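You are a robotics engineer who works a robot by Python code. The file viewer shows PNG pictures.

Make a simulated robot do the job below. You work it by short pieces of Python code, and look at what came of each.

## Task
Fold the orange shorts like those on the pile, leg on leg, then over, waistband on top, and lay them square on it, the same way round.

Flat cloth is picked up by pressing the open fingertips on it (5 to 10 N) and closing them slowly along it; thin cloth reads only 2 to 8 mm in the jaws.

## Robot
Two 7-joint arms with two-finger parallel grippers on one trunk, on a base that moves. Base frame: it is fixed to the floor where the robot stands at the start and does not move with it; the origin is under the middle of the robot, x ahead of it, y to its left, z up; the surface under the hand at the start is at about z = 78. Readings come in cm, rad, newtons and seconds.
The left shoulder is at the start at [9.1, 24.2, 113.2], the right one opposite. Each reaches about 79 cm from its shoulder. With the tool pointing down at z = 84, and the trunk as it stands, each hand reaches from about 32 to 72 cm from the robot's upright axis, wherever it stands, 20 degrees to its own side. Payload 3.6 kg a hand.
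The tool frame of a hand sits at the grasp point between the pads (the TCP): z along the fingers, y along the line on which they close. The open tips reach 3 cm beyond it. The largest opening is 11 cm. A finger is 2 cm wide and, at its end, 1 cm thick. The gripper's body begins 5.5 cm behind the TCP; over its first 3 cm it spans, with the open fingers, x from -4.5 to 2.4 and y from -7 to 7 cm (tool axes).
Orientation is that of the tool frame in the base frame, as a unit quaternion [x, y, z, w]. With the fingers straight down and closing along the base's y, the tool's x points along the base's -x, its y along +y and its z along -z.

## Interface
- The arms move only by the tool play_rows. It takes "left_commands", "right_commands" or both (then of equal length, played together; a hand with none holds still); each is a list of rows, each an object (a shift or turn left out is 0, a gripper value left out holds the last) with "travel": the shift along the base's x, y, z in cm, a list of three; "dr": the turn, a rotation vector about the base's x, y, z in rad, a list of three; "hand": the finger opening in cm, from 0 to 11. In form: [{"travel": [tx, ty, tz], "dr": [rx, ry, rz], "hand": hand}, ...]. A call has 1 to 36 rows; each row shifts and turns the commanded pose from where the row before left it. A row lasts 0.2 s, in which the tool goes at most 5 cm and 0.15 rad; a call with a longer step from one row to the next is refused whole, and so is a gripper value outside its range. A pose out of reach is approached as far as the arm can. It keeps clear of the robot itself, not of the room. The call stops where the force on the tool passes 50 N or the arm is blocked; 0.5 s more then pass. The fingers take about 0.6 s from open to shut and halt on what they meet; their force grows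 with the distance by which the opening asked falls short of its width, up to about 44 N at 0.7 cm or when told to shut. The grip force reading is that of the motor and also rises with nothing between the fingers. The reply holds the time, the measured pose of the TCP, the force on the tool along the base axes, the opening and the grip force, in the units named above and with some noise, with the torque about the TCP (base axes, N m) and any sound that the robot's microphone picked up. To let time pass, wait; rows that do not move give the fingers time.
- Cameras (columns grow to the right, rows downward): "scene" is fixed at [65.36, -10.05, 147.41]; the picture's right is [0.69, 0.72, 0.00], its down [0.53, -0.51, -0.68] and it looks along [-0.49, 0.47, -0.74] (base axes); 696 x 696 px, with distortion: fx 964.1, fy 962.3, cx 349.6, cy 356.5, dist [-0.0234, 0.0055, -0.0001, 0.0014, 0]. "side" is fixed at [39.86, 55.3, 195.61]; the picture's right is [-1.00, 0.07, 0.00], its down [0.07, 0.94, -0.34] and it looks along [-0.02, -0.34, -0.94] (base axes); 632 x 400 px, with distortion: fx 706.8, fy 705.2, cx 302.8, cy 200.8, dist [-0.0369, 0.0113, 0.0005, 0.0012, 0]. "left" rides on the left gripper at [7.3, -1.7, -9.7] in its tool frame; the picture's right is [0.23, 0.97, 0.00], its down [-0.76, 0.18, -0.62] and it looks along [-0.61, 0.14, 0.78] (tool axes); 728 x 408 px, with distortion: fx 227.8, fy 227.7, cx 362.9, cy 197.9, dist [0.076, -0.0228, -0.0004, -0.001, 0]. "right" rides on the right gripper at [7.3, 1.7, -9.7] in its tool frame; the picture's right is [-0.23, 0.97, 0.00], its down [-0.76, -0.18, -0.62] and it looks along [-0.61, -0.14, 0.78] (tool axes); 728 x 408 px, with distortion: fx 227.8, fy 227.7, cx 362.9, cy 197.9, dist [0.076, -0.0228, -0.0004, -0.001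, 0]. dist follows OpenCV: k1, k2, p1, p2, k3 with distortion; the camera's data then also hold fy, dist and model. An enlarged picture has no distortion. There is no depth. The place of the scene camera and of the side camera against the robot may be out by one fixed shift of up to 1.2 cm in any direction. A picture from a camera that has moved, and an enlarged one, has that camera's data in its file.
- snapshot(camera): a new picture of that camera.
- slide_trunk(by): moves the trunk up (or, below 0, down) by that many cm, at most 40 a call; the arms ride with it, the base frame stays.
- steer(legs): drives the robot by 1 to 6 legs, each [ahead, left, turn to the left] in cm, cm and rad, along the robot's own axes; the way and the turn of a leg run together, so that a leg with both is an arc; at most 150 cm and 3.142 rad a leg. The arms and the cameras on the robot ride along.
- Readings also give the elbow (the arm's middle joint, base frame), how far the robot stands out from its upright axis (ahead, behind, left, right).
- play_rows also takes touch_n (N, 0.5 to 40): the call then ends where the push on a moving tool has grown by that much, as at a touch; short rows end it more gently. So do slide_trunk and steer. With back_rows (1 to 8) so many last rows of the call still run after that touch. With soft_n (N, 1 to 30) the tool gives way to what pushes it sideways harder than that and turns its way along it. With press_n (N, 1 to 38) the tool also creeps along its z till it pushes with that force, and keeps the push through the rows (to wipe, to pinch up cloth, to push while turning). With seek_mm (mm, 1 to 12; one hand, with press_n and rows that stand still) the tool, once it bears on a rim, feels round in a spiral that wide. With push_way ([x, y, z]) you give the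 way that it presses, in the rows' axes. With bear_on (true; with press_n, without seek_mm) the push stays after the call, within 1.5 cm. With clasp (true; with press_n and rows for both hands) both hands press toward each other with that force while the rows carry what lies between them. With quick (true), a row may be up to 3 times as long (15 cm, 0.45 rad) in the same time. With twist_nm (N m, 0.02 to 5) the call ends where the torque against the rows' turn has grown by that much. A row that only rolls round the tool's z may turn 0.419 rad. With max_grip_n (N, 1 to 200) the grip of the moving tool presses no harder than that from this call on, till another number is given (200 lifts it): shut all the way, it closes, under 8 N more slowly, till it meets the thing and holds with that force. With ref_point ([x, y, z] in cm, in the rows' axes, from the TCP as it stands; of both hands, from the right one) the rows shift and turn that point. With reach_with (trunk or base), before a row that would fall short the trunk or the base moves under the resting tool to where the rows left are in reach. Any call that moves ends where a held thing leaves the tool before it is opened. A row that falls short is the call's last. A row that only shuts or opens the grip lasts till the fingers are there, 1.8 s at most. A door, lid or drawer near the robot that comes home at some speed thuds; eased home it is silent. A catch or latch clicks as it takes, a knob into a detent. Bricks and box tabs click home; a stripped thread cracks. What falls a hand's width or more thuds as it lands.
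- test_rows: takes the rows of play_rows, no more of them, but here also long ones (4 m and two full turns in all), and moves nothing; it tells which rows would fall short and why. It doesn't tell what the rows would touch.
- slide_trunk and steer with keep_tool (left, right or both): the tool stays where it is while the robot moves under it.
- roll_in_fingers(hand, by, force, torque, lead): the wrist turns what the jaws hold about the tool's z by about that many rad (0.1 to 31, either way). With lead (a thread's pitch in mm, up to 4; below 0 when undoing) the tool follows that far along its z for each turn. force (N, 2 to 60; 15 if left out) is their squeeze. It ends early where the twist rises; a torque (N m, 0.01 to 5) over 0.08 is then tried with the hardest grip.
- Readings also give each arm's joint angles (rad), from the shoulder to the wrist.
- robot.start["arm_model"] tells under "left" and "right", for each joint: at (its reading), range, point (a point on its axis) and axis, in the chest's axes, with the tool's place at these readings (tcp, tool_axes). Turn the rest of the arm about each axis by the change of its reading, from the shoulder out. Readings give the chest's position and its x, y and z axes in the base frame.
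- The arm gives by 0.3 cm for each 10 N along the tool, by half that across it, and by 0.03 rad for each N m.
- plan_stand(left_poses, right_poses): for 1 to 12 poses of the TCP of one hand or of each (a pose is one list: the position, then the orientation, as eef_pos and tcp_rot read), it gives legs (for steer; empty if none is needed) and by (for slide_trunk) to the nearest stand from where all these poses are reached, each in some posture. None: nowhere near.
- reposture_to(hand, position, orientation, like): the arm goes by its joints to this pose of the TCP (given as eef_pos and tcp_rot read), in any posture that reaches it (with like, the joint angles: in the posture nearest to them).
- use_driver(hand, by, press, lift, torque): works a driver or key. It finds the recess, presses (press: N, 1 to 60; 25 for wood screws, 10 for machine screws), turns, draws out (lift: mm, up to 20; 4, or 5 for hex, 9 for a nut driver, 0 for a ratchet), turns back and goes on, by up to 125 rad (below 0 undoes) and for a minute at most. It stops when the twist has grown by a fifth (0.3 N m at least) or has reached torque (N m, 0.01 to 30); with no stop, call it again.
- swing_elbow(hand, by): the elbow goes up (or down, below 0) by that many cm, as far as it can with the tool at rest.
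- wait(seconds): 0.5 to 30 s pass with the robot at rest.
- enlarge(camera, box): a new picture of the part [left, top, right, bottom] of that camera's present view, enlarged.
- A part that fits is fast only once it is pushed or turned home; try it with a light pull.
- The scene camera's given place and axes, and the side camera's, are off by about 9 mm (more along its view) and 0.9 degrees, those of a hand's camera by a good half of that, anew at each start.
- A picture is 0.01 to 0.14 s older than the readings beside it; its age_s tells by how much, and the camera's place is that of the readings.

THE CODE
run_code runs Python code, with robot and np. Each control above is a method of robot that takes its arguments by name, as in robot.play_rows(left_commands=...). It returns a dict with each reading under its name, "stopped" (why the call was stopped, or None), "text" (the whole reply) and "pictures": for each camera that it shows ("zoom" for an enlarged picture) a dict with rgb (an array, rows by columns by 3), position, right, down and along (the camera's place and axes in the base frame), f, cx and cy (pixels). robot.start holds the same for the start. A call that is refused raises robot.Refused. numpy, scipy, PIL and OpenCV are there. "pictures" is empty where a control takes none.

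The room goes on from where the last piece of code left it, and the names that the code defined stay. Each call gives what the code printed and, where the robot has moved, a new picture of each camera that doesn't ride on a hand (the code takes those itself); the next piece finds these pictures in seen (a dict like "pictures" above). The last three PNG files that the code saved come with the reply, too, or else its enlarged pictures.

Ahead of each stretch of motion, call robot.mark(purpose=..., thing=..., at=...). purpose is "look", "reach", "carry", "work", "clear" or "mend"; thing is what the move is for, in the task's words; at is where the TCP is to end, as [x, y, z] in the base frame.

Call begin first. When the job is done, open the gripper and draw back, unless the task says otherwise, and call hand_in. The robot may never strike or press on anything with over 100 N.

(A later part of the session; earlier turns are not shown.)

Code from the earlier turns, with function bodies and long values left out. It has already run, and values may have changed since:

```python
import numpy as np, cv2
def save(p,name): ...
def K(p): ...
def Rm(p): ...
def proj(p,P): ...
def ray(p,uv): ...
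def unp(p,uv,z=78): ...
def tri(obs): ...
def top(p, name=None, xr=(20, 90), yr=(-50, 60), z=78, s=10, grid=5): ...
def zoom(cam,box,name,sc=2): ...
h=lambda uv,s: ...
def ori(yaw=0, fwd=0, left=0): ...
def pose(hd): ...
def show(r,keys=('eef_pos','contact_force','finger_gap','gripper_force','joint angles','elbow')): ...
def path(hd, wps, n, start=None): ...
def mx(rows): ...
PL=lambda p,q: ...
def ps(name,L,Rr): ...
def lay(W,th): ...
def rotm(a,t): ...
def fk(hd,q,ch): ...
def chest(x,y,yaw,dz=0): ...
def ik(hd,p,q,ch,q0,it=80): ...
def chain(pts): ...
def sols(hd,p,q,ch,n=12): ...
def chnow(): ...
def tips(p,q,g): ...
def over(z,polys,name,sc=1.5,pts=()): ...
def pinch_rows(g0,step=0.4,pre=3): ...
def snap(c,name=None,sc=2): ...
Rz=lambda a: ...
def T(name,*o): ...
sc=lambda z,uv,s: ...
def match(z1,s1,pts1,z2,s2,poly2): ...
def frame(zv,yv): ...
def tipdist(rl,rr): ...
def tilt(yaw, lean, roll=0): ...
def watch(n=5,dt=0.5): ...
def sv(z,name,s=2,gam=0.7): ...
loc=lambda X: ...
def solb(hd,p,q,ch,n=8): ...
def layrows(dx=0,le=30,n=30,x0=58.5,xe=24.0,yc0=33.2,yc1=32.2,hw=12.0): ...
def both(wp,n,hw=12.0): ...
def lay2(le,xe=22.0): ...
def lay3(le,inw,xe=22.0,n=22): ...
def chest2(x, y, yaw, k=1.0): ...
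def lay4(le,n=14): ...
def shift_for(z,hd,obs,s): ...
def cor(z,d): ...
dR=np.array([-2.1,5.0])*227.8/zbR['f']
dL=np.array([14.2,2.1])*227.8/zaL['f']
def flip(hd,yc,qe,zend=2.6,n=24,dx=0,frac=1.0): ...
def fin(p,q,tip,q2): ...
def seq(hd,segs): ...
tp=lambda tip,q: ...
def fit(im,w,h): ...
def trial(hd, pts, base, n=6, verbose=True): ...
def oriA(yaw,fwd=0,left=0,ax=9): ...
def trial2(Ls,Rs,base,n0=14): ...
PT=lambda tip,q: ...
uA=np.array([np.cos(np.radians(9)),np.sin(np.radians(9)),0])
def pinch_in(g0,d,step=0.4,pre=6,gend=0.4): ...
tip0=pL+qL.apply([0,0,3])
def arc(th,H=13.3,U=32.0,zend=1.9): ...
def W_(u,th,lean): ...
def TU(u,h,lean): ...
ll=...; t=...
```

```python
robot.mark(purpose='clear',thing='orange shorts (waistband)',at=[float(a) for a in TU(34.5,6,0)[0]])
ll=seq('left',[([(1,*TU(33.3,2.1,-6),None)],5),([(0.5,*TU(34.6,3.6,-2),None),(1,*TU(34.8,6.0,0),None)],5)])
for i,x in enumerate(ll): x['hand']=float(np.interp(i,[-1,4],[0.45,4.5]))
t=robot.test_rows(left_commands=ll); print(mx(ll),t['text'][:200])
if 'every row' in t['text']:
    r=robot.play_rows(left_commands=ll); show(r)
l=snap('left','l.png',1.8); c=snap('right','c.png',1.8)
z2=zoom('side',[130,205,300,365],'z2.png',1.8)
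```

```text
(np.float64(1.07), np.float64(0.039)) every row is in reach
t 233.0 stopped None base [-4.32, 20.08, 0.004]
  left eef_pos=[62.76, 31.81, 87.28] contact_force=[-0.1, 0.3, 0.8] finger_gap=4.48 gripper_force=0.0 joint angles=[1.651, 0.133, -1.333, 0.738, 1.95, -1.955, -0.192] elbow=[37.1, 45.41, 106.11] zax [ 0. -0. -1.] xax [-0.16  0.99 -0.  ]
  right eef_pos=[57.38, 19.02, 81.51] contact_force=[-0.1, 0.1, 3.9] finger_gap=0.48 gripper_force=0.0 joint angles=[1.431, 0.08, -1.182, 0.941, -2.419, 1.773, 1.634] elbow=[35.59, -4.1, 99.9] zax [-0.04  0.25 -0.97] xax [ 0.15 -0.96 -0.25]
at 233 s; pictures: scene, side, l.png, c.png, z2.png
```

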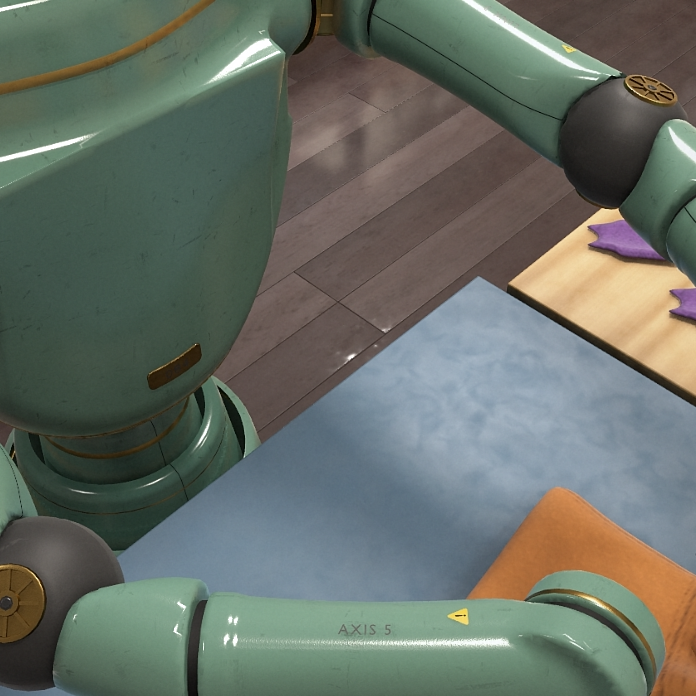

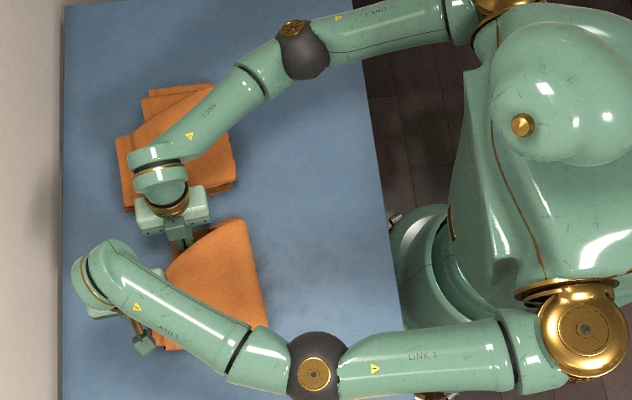

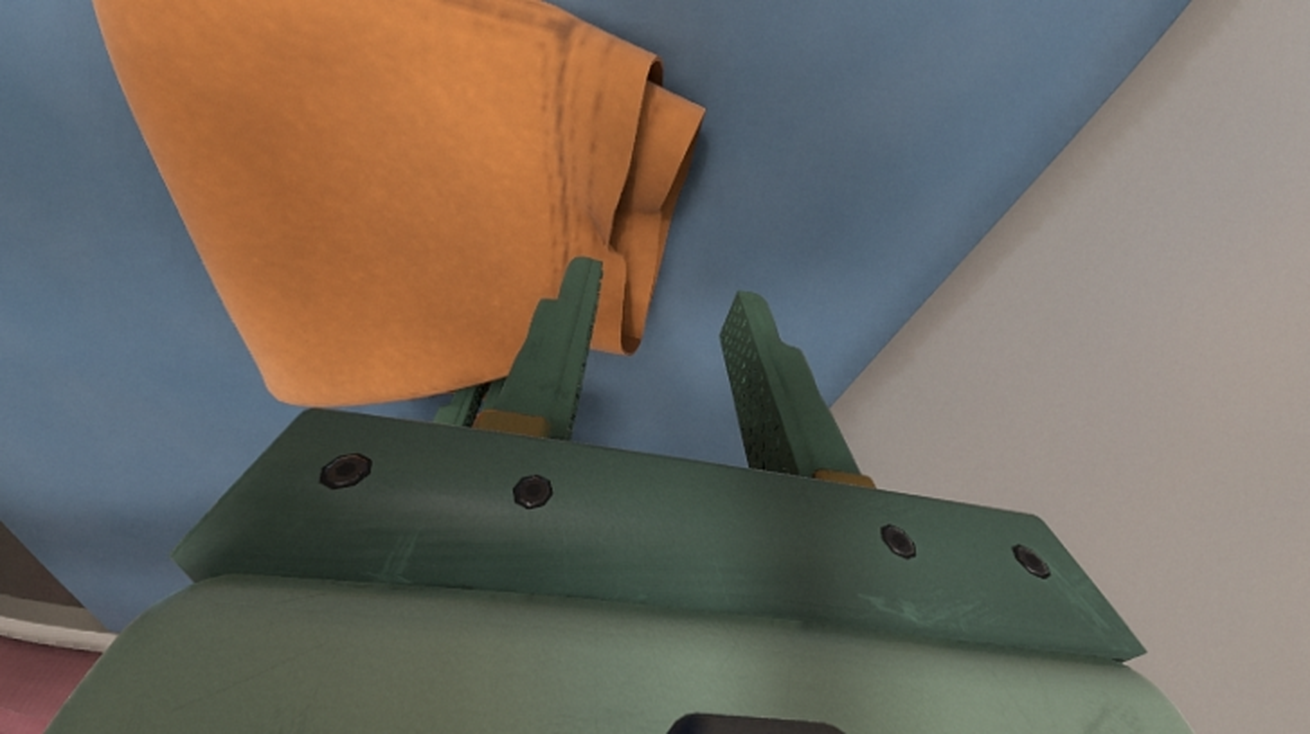

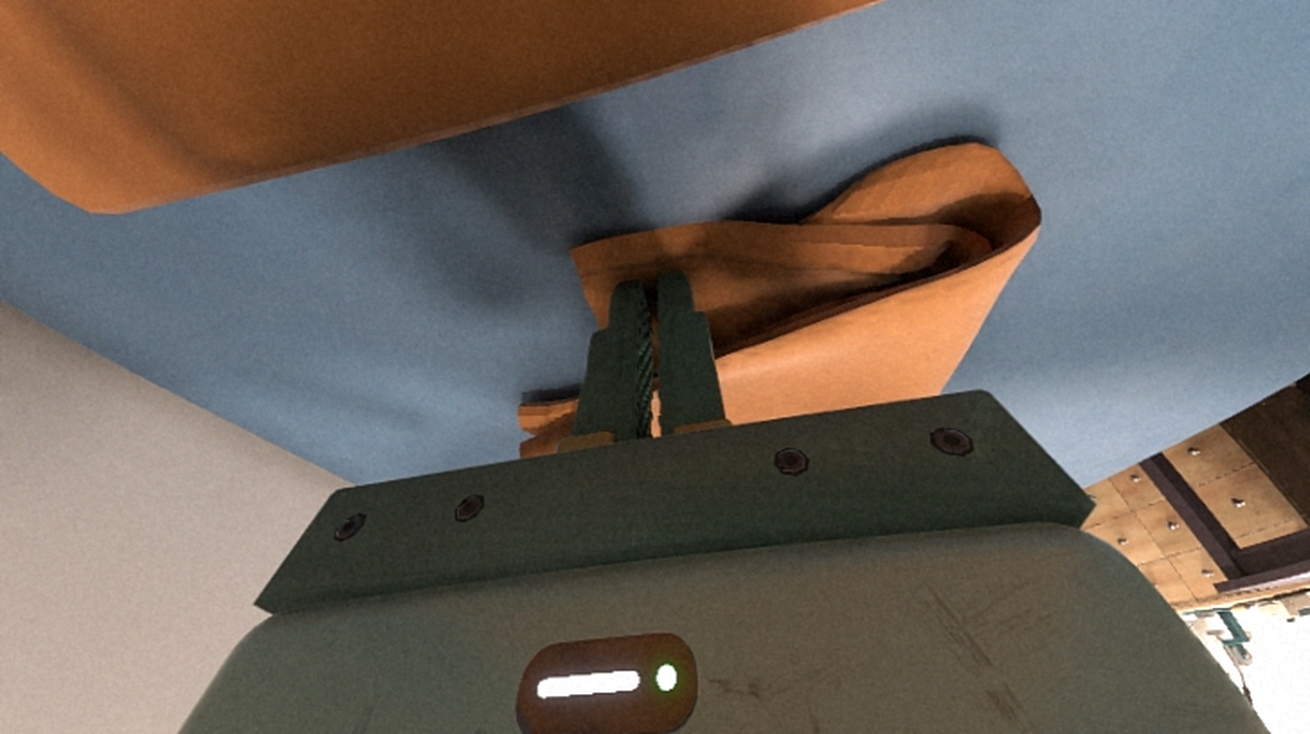

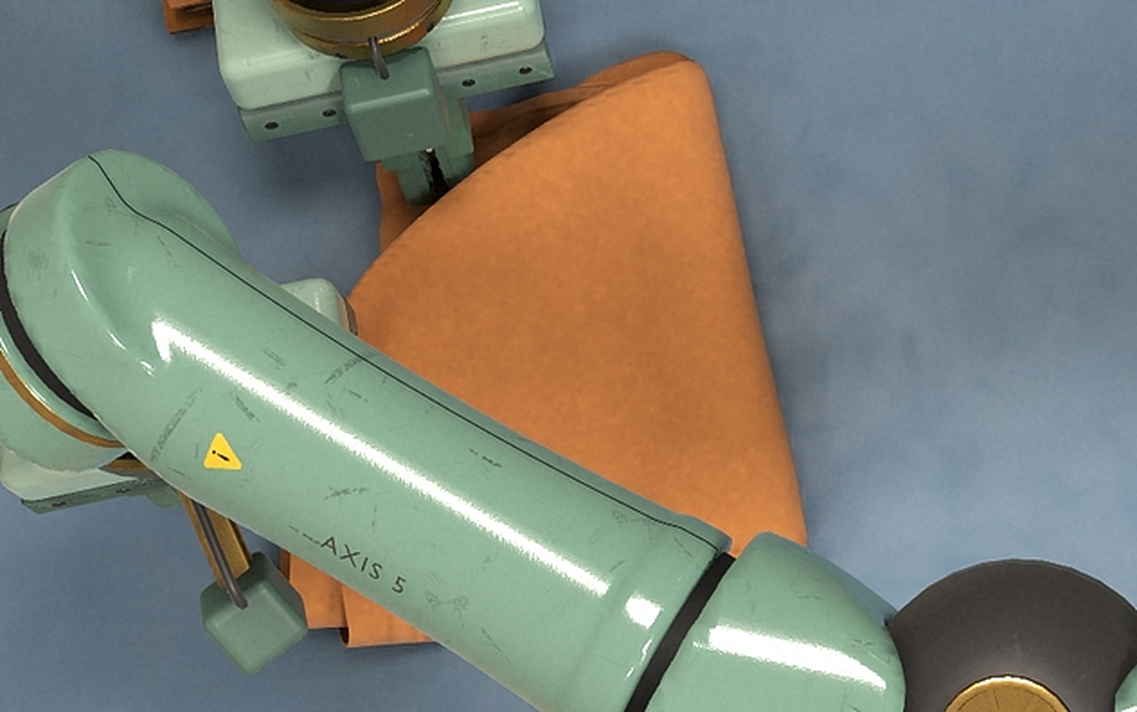

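```python
qLg=oriA(-90,9,-2); qRg=oriA(-270,9,2)
cL=np.array([44.0,32.6,0])+uA*1.15; cR=np.array([46.3,20.3,0])+uA*1.15
pR,qR=pose('right'); pL,qL=pose('left')
rr=path('right',[(0.3,pR+[-0.3,-1.0,4.5],qR,0.5),(0.7,tp(cR+uA*3+[0,0,85.0],qRg),None,None),(1,tp(cR+[0,0,83.5],qRg),qRg,4.7)],12)
ll=path('left',[(0.6,tp(cL+uA*6+[0,0.3,85.0],qLg),None,None),(1,tp(cL+[0,0,83.2],qLg),qLg,4.7)],12)
t=robot.test_rows(left_commands=ll,right_commands=rr); print(mx(ll),mx(rr),t['text'][:300])
if 'every row' in t['text']:
    robot.mark(purpose='reach',thing='orange shorts (fold edge)',at=[float(a) for a in tp(cR+[0,0,78.8],qRg)])
    r=robot.play_rows(left_commands=ll,right_commands=rr); show(r)
l=snap('left'); c=snap('right'); lc=cor(l,dL); cc=cor(c,dR); pR,qR=pose('right'); pL,qL=pose('left')
over(lc,[(t_,(0,255,0)) for t_ in tips(tp(cL+[0,0,78.2],qLg),qLg,4.7)]+[(t_,(255,255,0)) for t_ in tips(pL,qL,4.7)],'l.png',sc=2)
over(cc,[(t_,(0,255,0)) for t_ in tips(tp(cR+[0,0,78.7],qRg),qRg,4.7)]+[(t_,(255,255,0)) for t_ in tips(pR,qR,4.7)],'c.png',sc=2)
top(snap('side'),'t1.png',xr=(35,72),yr=(8,44),z=79.3,s=20)
```

```text
(np.float64(2.01), np.float64(0.017)) (np.float64(2.62), np.float64(0.04)) every row is in reach
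t 236.5 stopped None base [-4.32, 20.08, 0.004]
  left eef_pos=[44.69, 32.83, 86.12] contact_force=[0.7, 0.7, 0.9] finger_gap=4.78 gripper_force=0.1 joint angles=[1.566, 0.639, -1.464, 1.99, 1.841, -1.904, 0.534] elbow=[32.1, 60.4, 104.2] zax [ 0.16 -0.01 -0.99] xax [-0.16  0.99 -0.04]
  right eef_pos=[46.96, 20.25, 86.3] contact_force=[0.2, 0.1, 0.4] finger_gap=4.68 gripper_force=0.0 joint angles=[1.573, 0.241, -1.452, 1.656, -2.527, 1.894, 2.194] elbow=[36.31, -8.93, 103.48] zax [ 0.14  0.07 -0.99] xax [ 0.16 -0.99 -0.04]
at 237 s; pictures: scene, side, l.png, c.png, t1.png
```

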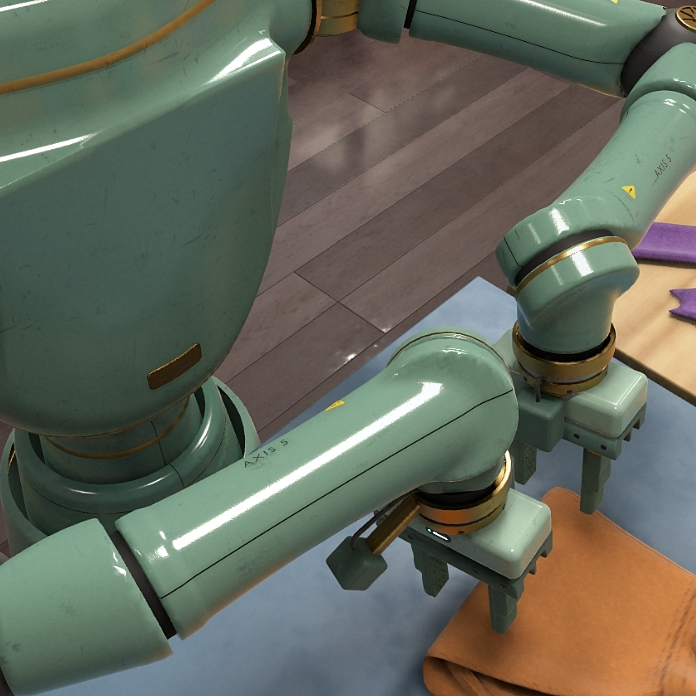

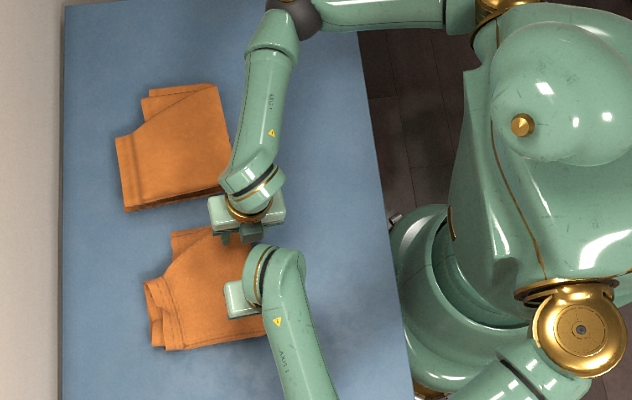

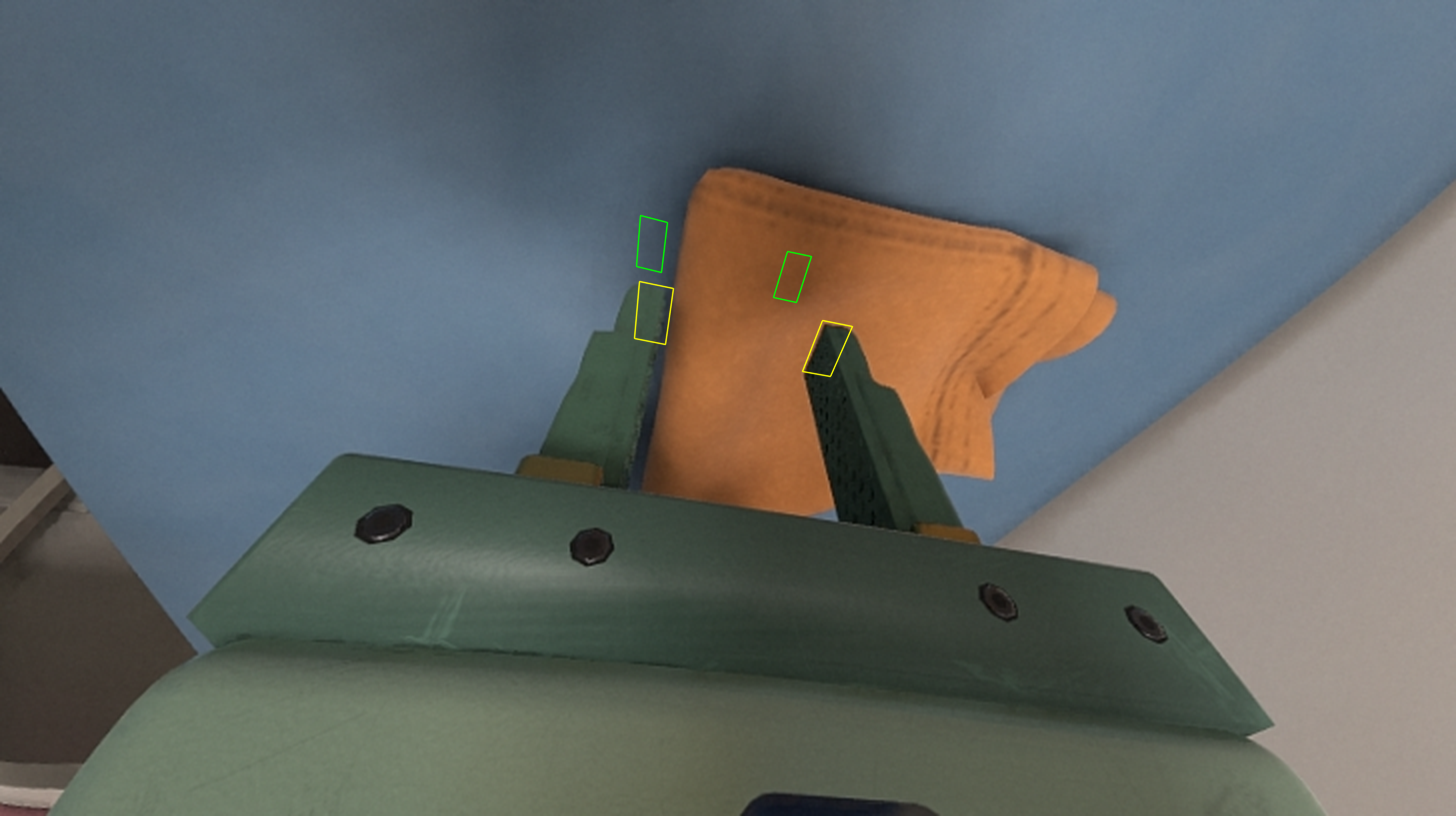

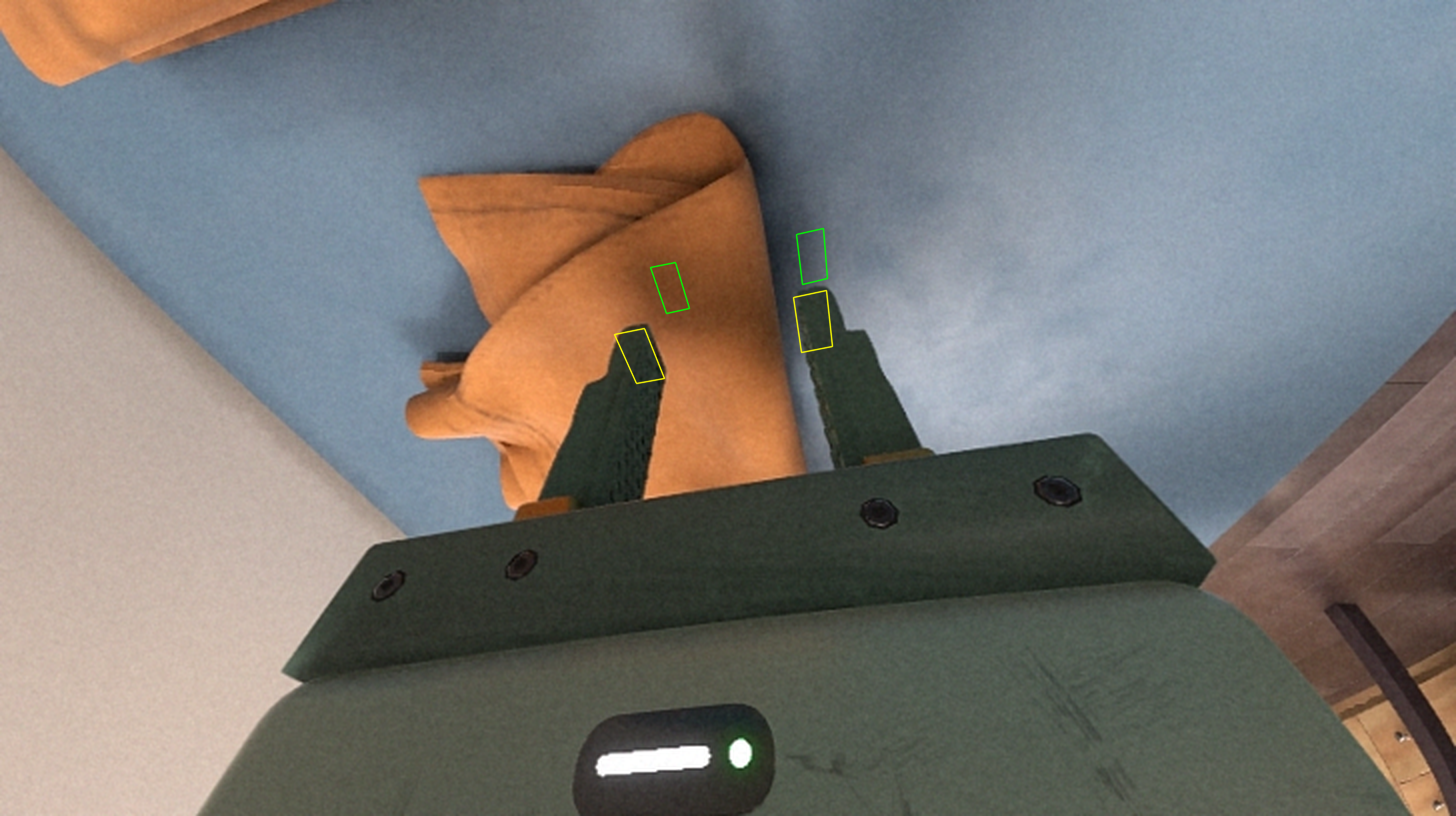

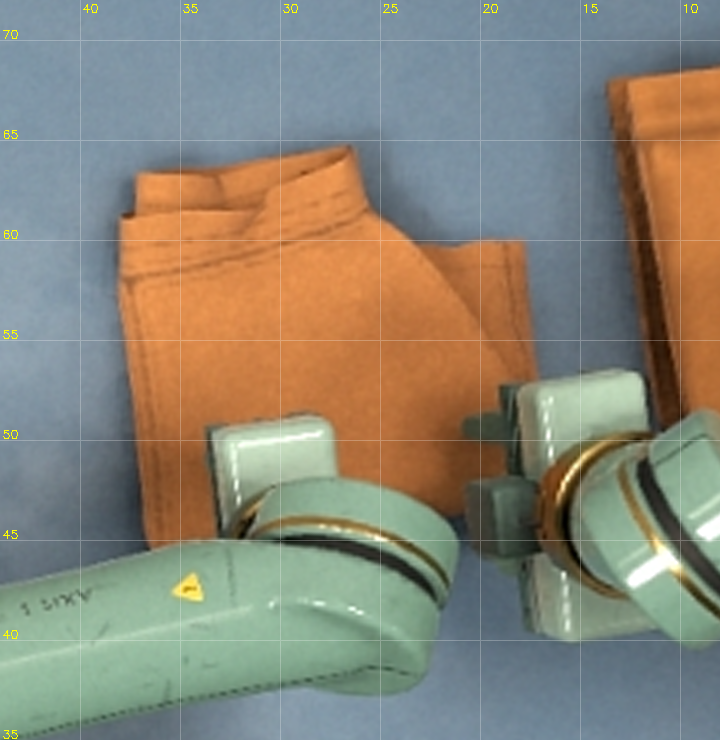

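```python
cL2=cL-uA*0.35
ll=path('left',[(1,tp(cL2+[0,0,79.0],qLg),qLg,4.7)],5); rr=path('right',[(1,tp(cR+[0,0,79.6],qRg),qRg,4.7)],5)
r=robot.play_rows(left_commands=ll,right_commands=rr); show(r,('eef_pos','contact_force','finger_gap'))
def scoop(hd,yaw,side,g0=4.7,l0=9,l1=19,pre=5,gend=0.8):
    base=pinch_rows(g0,0.35,pre); out=[]
    def off(g,lean):
        q=oriA(yaw,lean,side); y=q.apply([0,1,0]); y=y*np.sign(y@uA)
        return -(q.apply([0,0,3])+y*g/2),q
    o0,q0=off(g0,l0)
    for x in base:
        g=max(x['hand'],gend); lean=np.interp(g,[1.2,2,3,g0],[l1,l0+0.62*(l1-l0),l0+0.28*(l1-l0),l0])
        o,q=off(g,lean)
        out.append({'hand':x['hand'],'travel':[float(a) for a in o-o0],'dr':[float(a) for a in (q*q0.inv()).as_rotvec()]}); o0,q0=o,q
    return out
sl=scoop('left',-90,-2); sr=scoop('right',-270,2)
t=robot.test_rows(left_commands=sl,right_commands=sr); print(len(sl),mx(sl),t['text'][:300])
l=snap('left','l.png',1.8); c=snap('right','c.png',1.8)
z1=zoom('scene',[400,470,640,696],'z1.png',1.4)
```

```text
t 238.0 stopped None base [-4.32, 20.08, 0.004]
  left eef_pos=[44.33, 32.7, 82.05] contact_force=[0.7, 0.8, 0.7] finger_gap=4.78 zax [ 0.16 -0.01 -0.99] xax [-0.15  0.99 -0.04]
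  right eef_pos=[46.99, 20.34, 82.59] contact_force=[-0.1, -0.1, 0.4] finger_gap=4.7 zax [ 0.15  0.06 -0.99] xax [ 0.15 -0.99 -0.04]
18 (np.float64(0.29), np.float64(0.029)) every row is in reach
at 238 s; pictures: scene, side, l.png, c.png, z1.png
```

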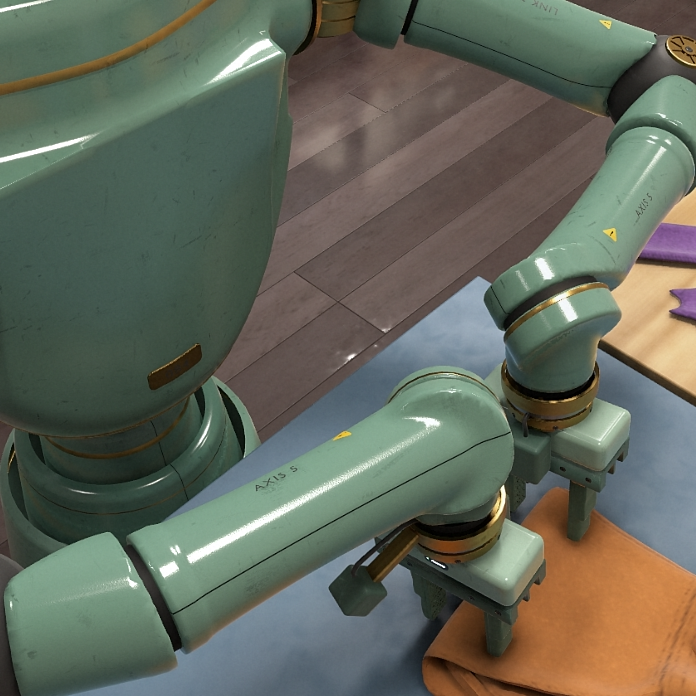

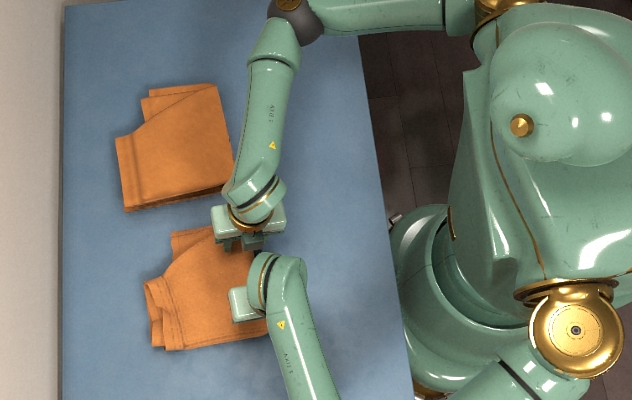

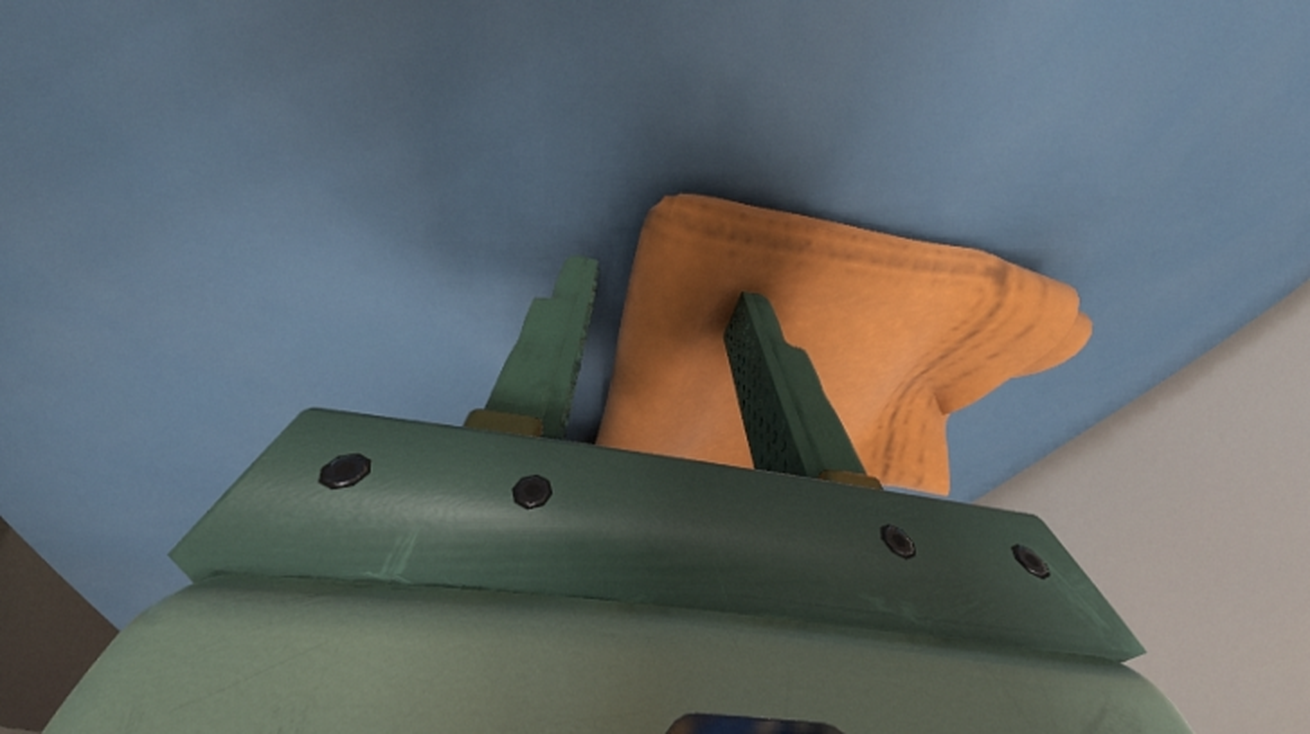

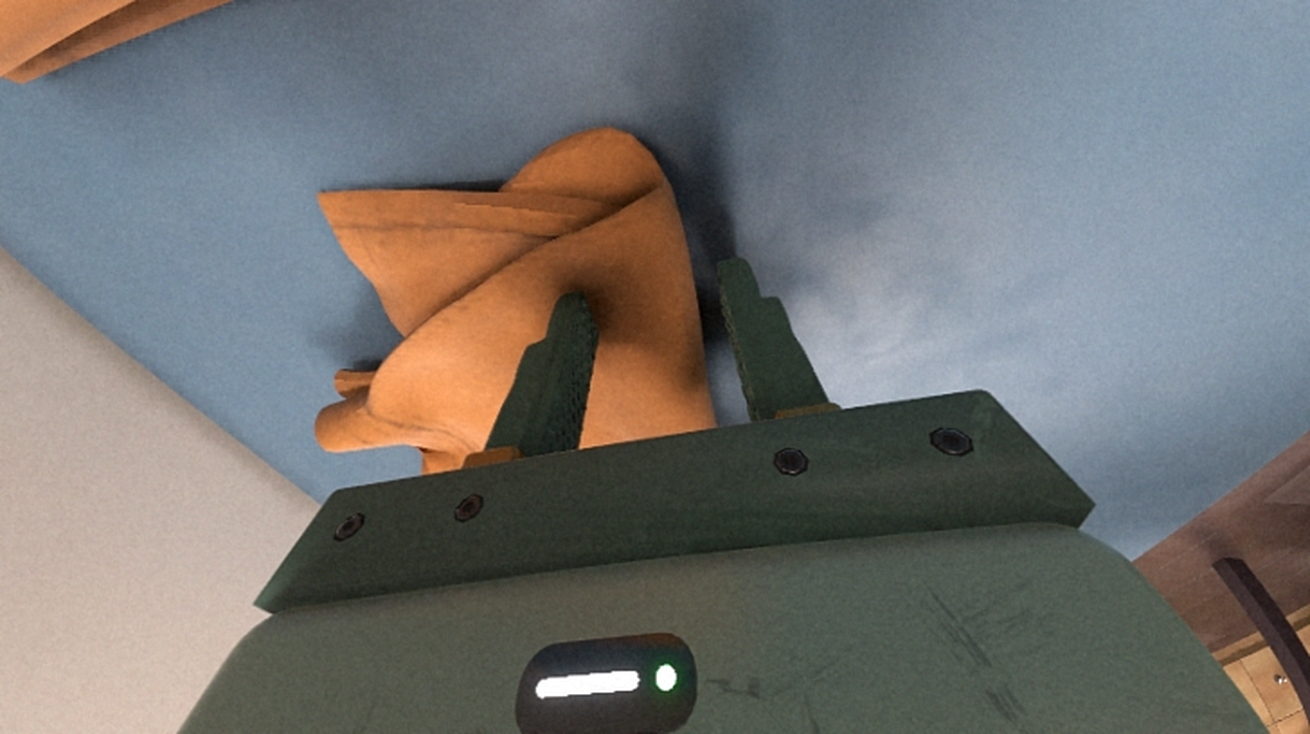

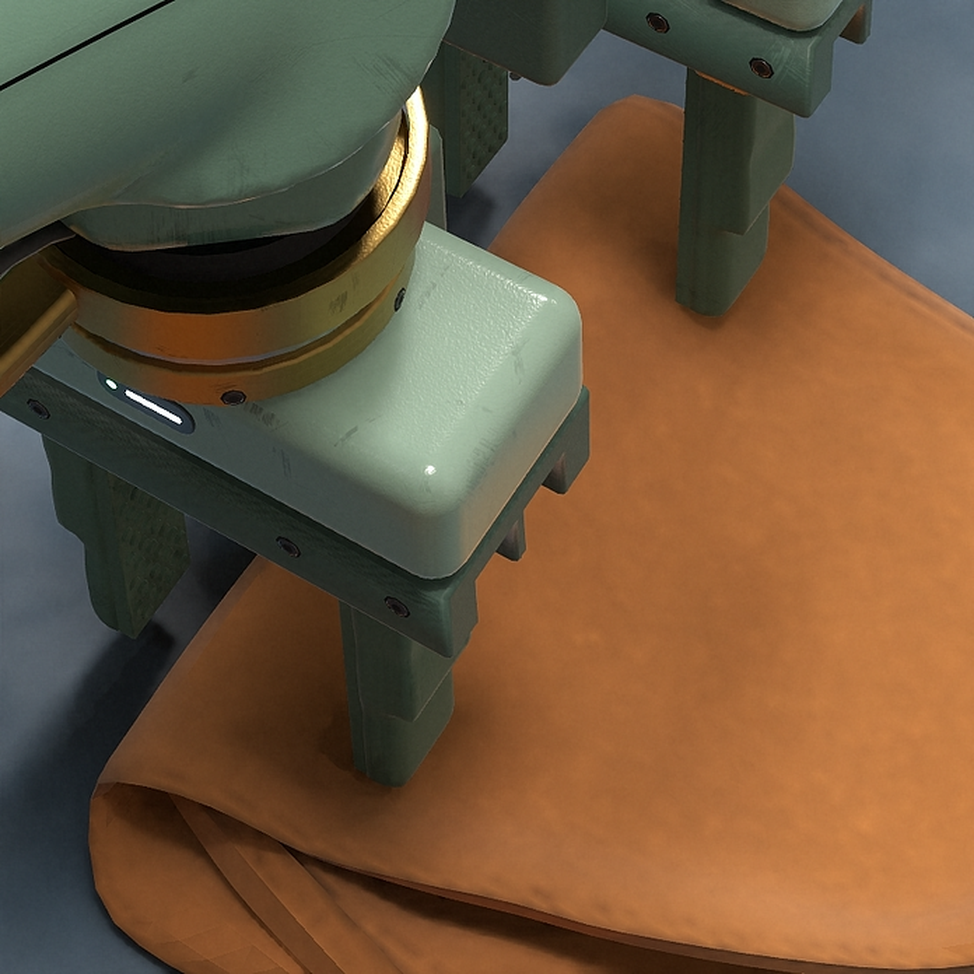

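```python
r=robot.play_rows(left_commands=sl,right_commands=sr,press_n=7); show(r)
l=snap('left','l.png',1.8); c=snap('right','c.png',1.8)
z1=zoom('scene',[400,470,640,696],'z1.png',1.4)
```

```text
t 241.9 stopped None base [-4.32, 20.08, 0.004]
  left eef_pos=[45.81, 32.93, 81.26] contact_force=[-0.5, 1.8, 7.9] finger_gap=0.84 gripper_force=41.2 joint angles=[1.428, 0.634, -1.504, 2.012, 1.471, -1.829, 0.553] elbow=[31.1, 60.19, 100.52] zax [ 0.33  0.02 -0.94] xax [-0.16  0.99 -0.03]
  right eef_pos=[48.39, 20.68, 82.03] contact_force=[-1.0, 1.1, 7.7] finger_gap=0.84 gripper_force=28.2 joint angles=[1.52, 0.248, -1.56, 1.684, -2.688, 1.705, 2.37] elbow=[35.83, -8.99, 101.53] zax [ 0.32  0.08 -0.94] xax [ 0.15 -0.99 -0.03]
at 243 s; pictures: scene, side, l.png, c.png, z1.png
```

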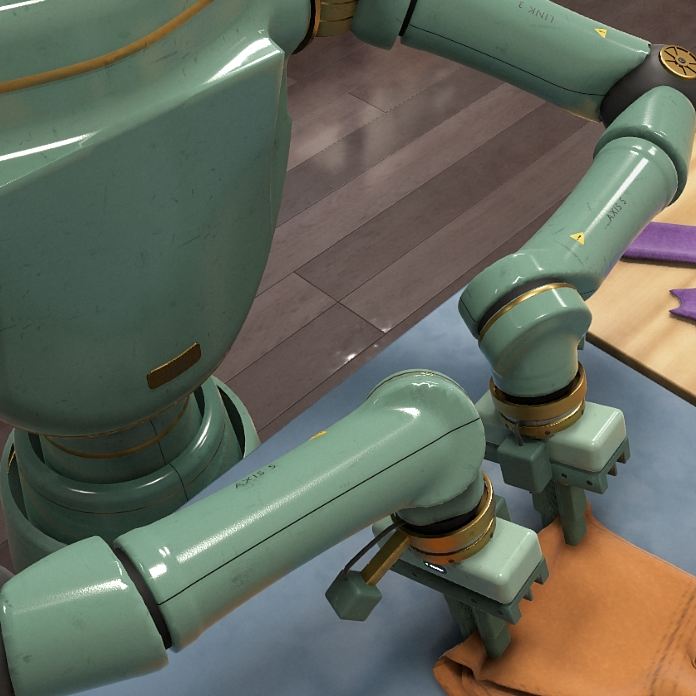

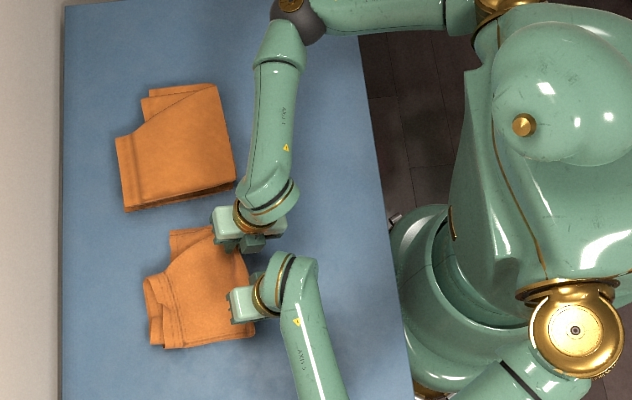

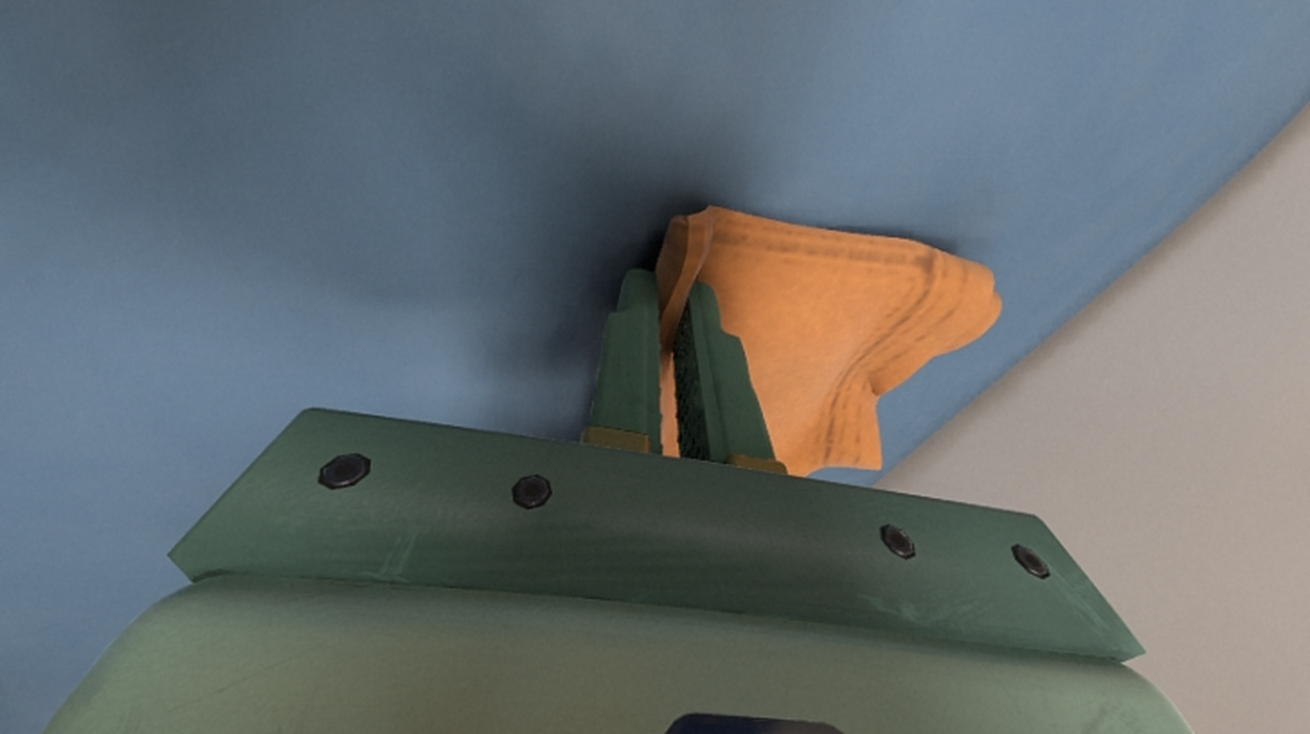

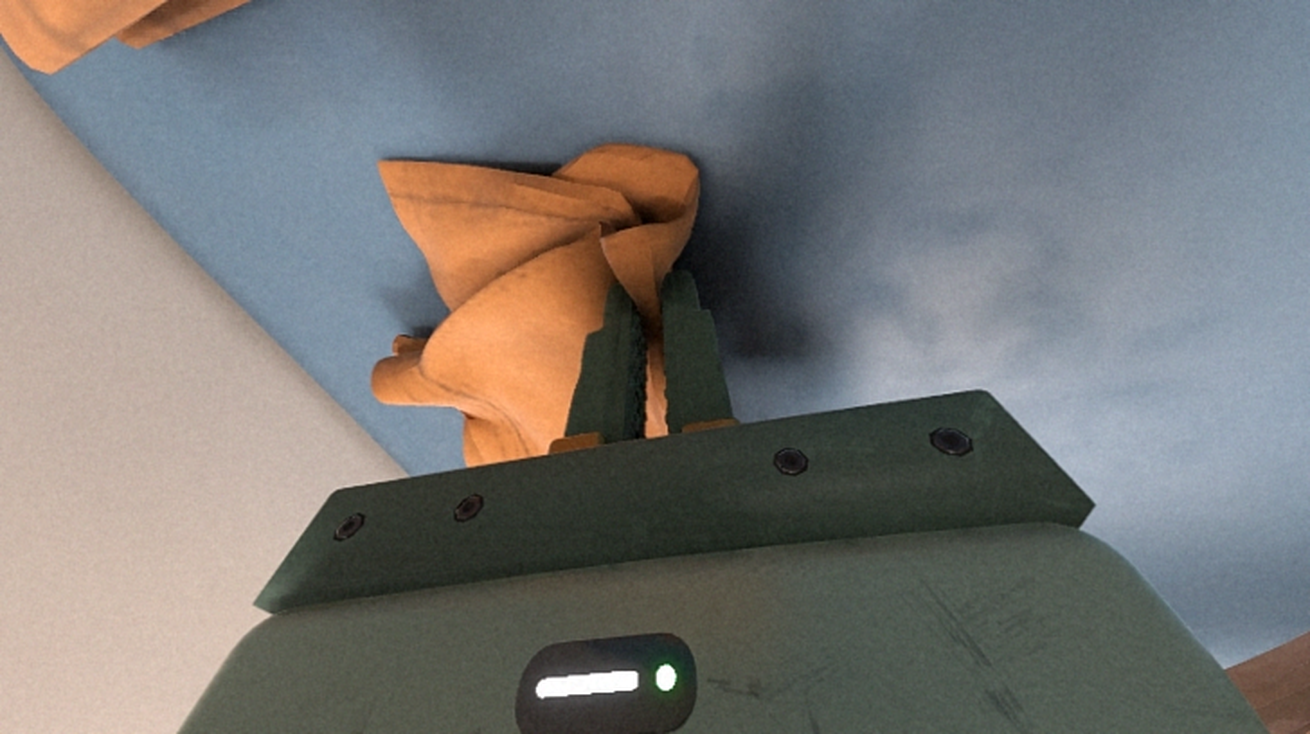

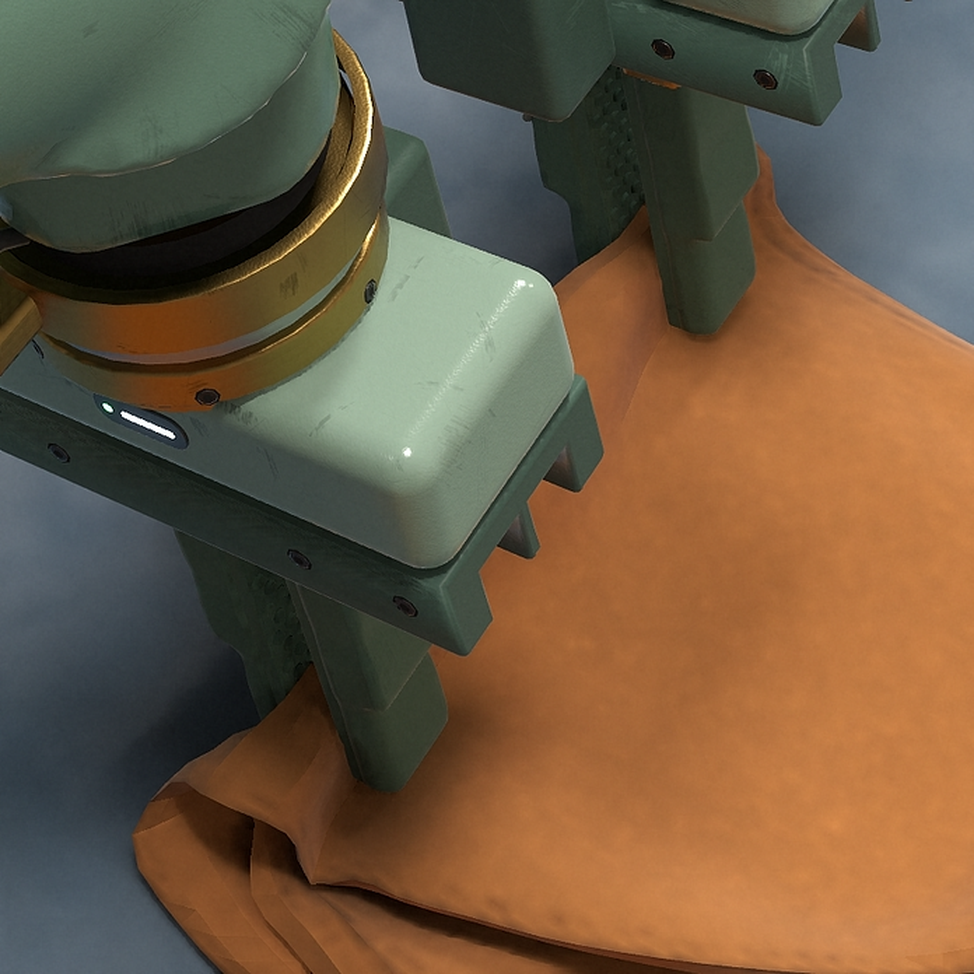

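```python
pR,qR=pose('right'); pL,qL=pose('left')
tL=pL+qL.apply([0,0,3]); tR=pR+qR.apply([0,0,3]); M0=(tL+tR)/2; oL=tL-M0; oR=tR-M0; print(M0,oL,oR)
def both(M,lean,ax=9):
    out={}
    for hd,o,yaw,sd_ in (('left',oL,-90,-2),('right',oR,-270,2)):
        q=oriA(yaw,lean,sd_,ax); out[hd]=(tp(np.array(M,float)+Rz(ax-9).apply(o),q),q)
    return out
def path2(wps,n,start=None):
    return {hd+'_commands':path(hd,[(w[0],*both(*w[1:])[hd],None) for w in wps],n,start=None if start is None else both(*start)[hd]) for hd in ('left','right')}
up=np.array([0,0,1.])
P=path2([(0.3,M0+uA*1.5+up*6.5,20),(0.65,M0+uA*5+up*14.5,28),(1,M0+uA*8+up*22,38)],16)
t=robot.test_rows(**P); print(mx(P['left_commands']),t['text'][:400])
if 'every row' in t['text']:
    robot.mark(purpose='carry',thing='orange shorts (onto the pile)',at=[51.0,-5.0,85.2])
    r=robot.play_rows(**P); show(r)
l=snap('left','l.png',1.8); c=snap('right','c.png',1.8)
```

```text
[48.08 26.96 78.82] [-1.27  6.03 -0.38] [ 1.27 -6.03  0.38]
(np.float64(1.92), np.float64(0.037)) every row is in reach
t 246.4 stopped None base [-4.32, 20.08, 0.004]
  left eef_pos=[53.02, 34.02, 102.52] contact_force=[1.7, 0.9, -0.7] finger_gap=0.8 gripper_force=40.1 joint angles=[1.85, 0.62, -1.381, 1.981, 1.721, -2.046, 0.565] elbow=[33.0, 59.89, 112.0] zax [ 0.61  0.07 -0.79] xax [-0.15  0.99 -0.04]
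  right eef_pos=[55.6, 21.71, 103.13] contact_force=[-0.4, 0.8, -0.2] finger_gap=0.8 gripper_force=27.1 joint angles=[1.958, 0.229, -1.508, 1.628, -2.552, 1.709, 2.332] elbow=[36.71, -8.51, 115.22] zax [ 0.6   0.12 -0.79] xax [ 0.16 -0.99 -0.03]
at 247 s; pictures: scene, side, l.png, c.png
```

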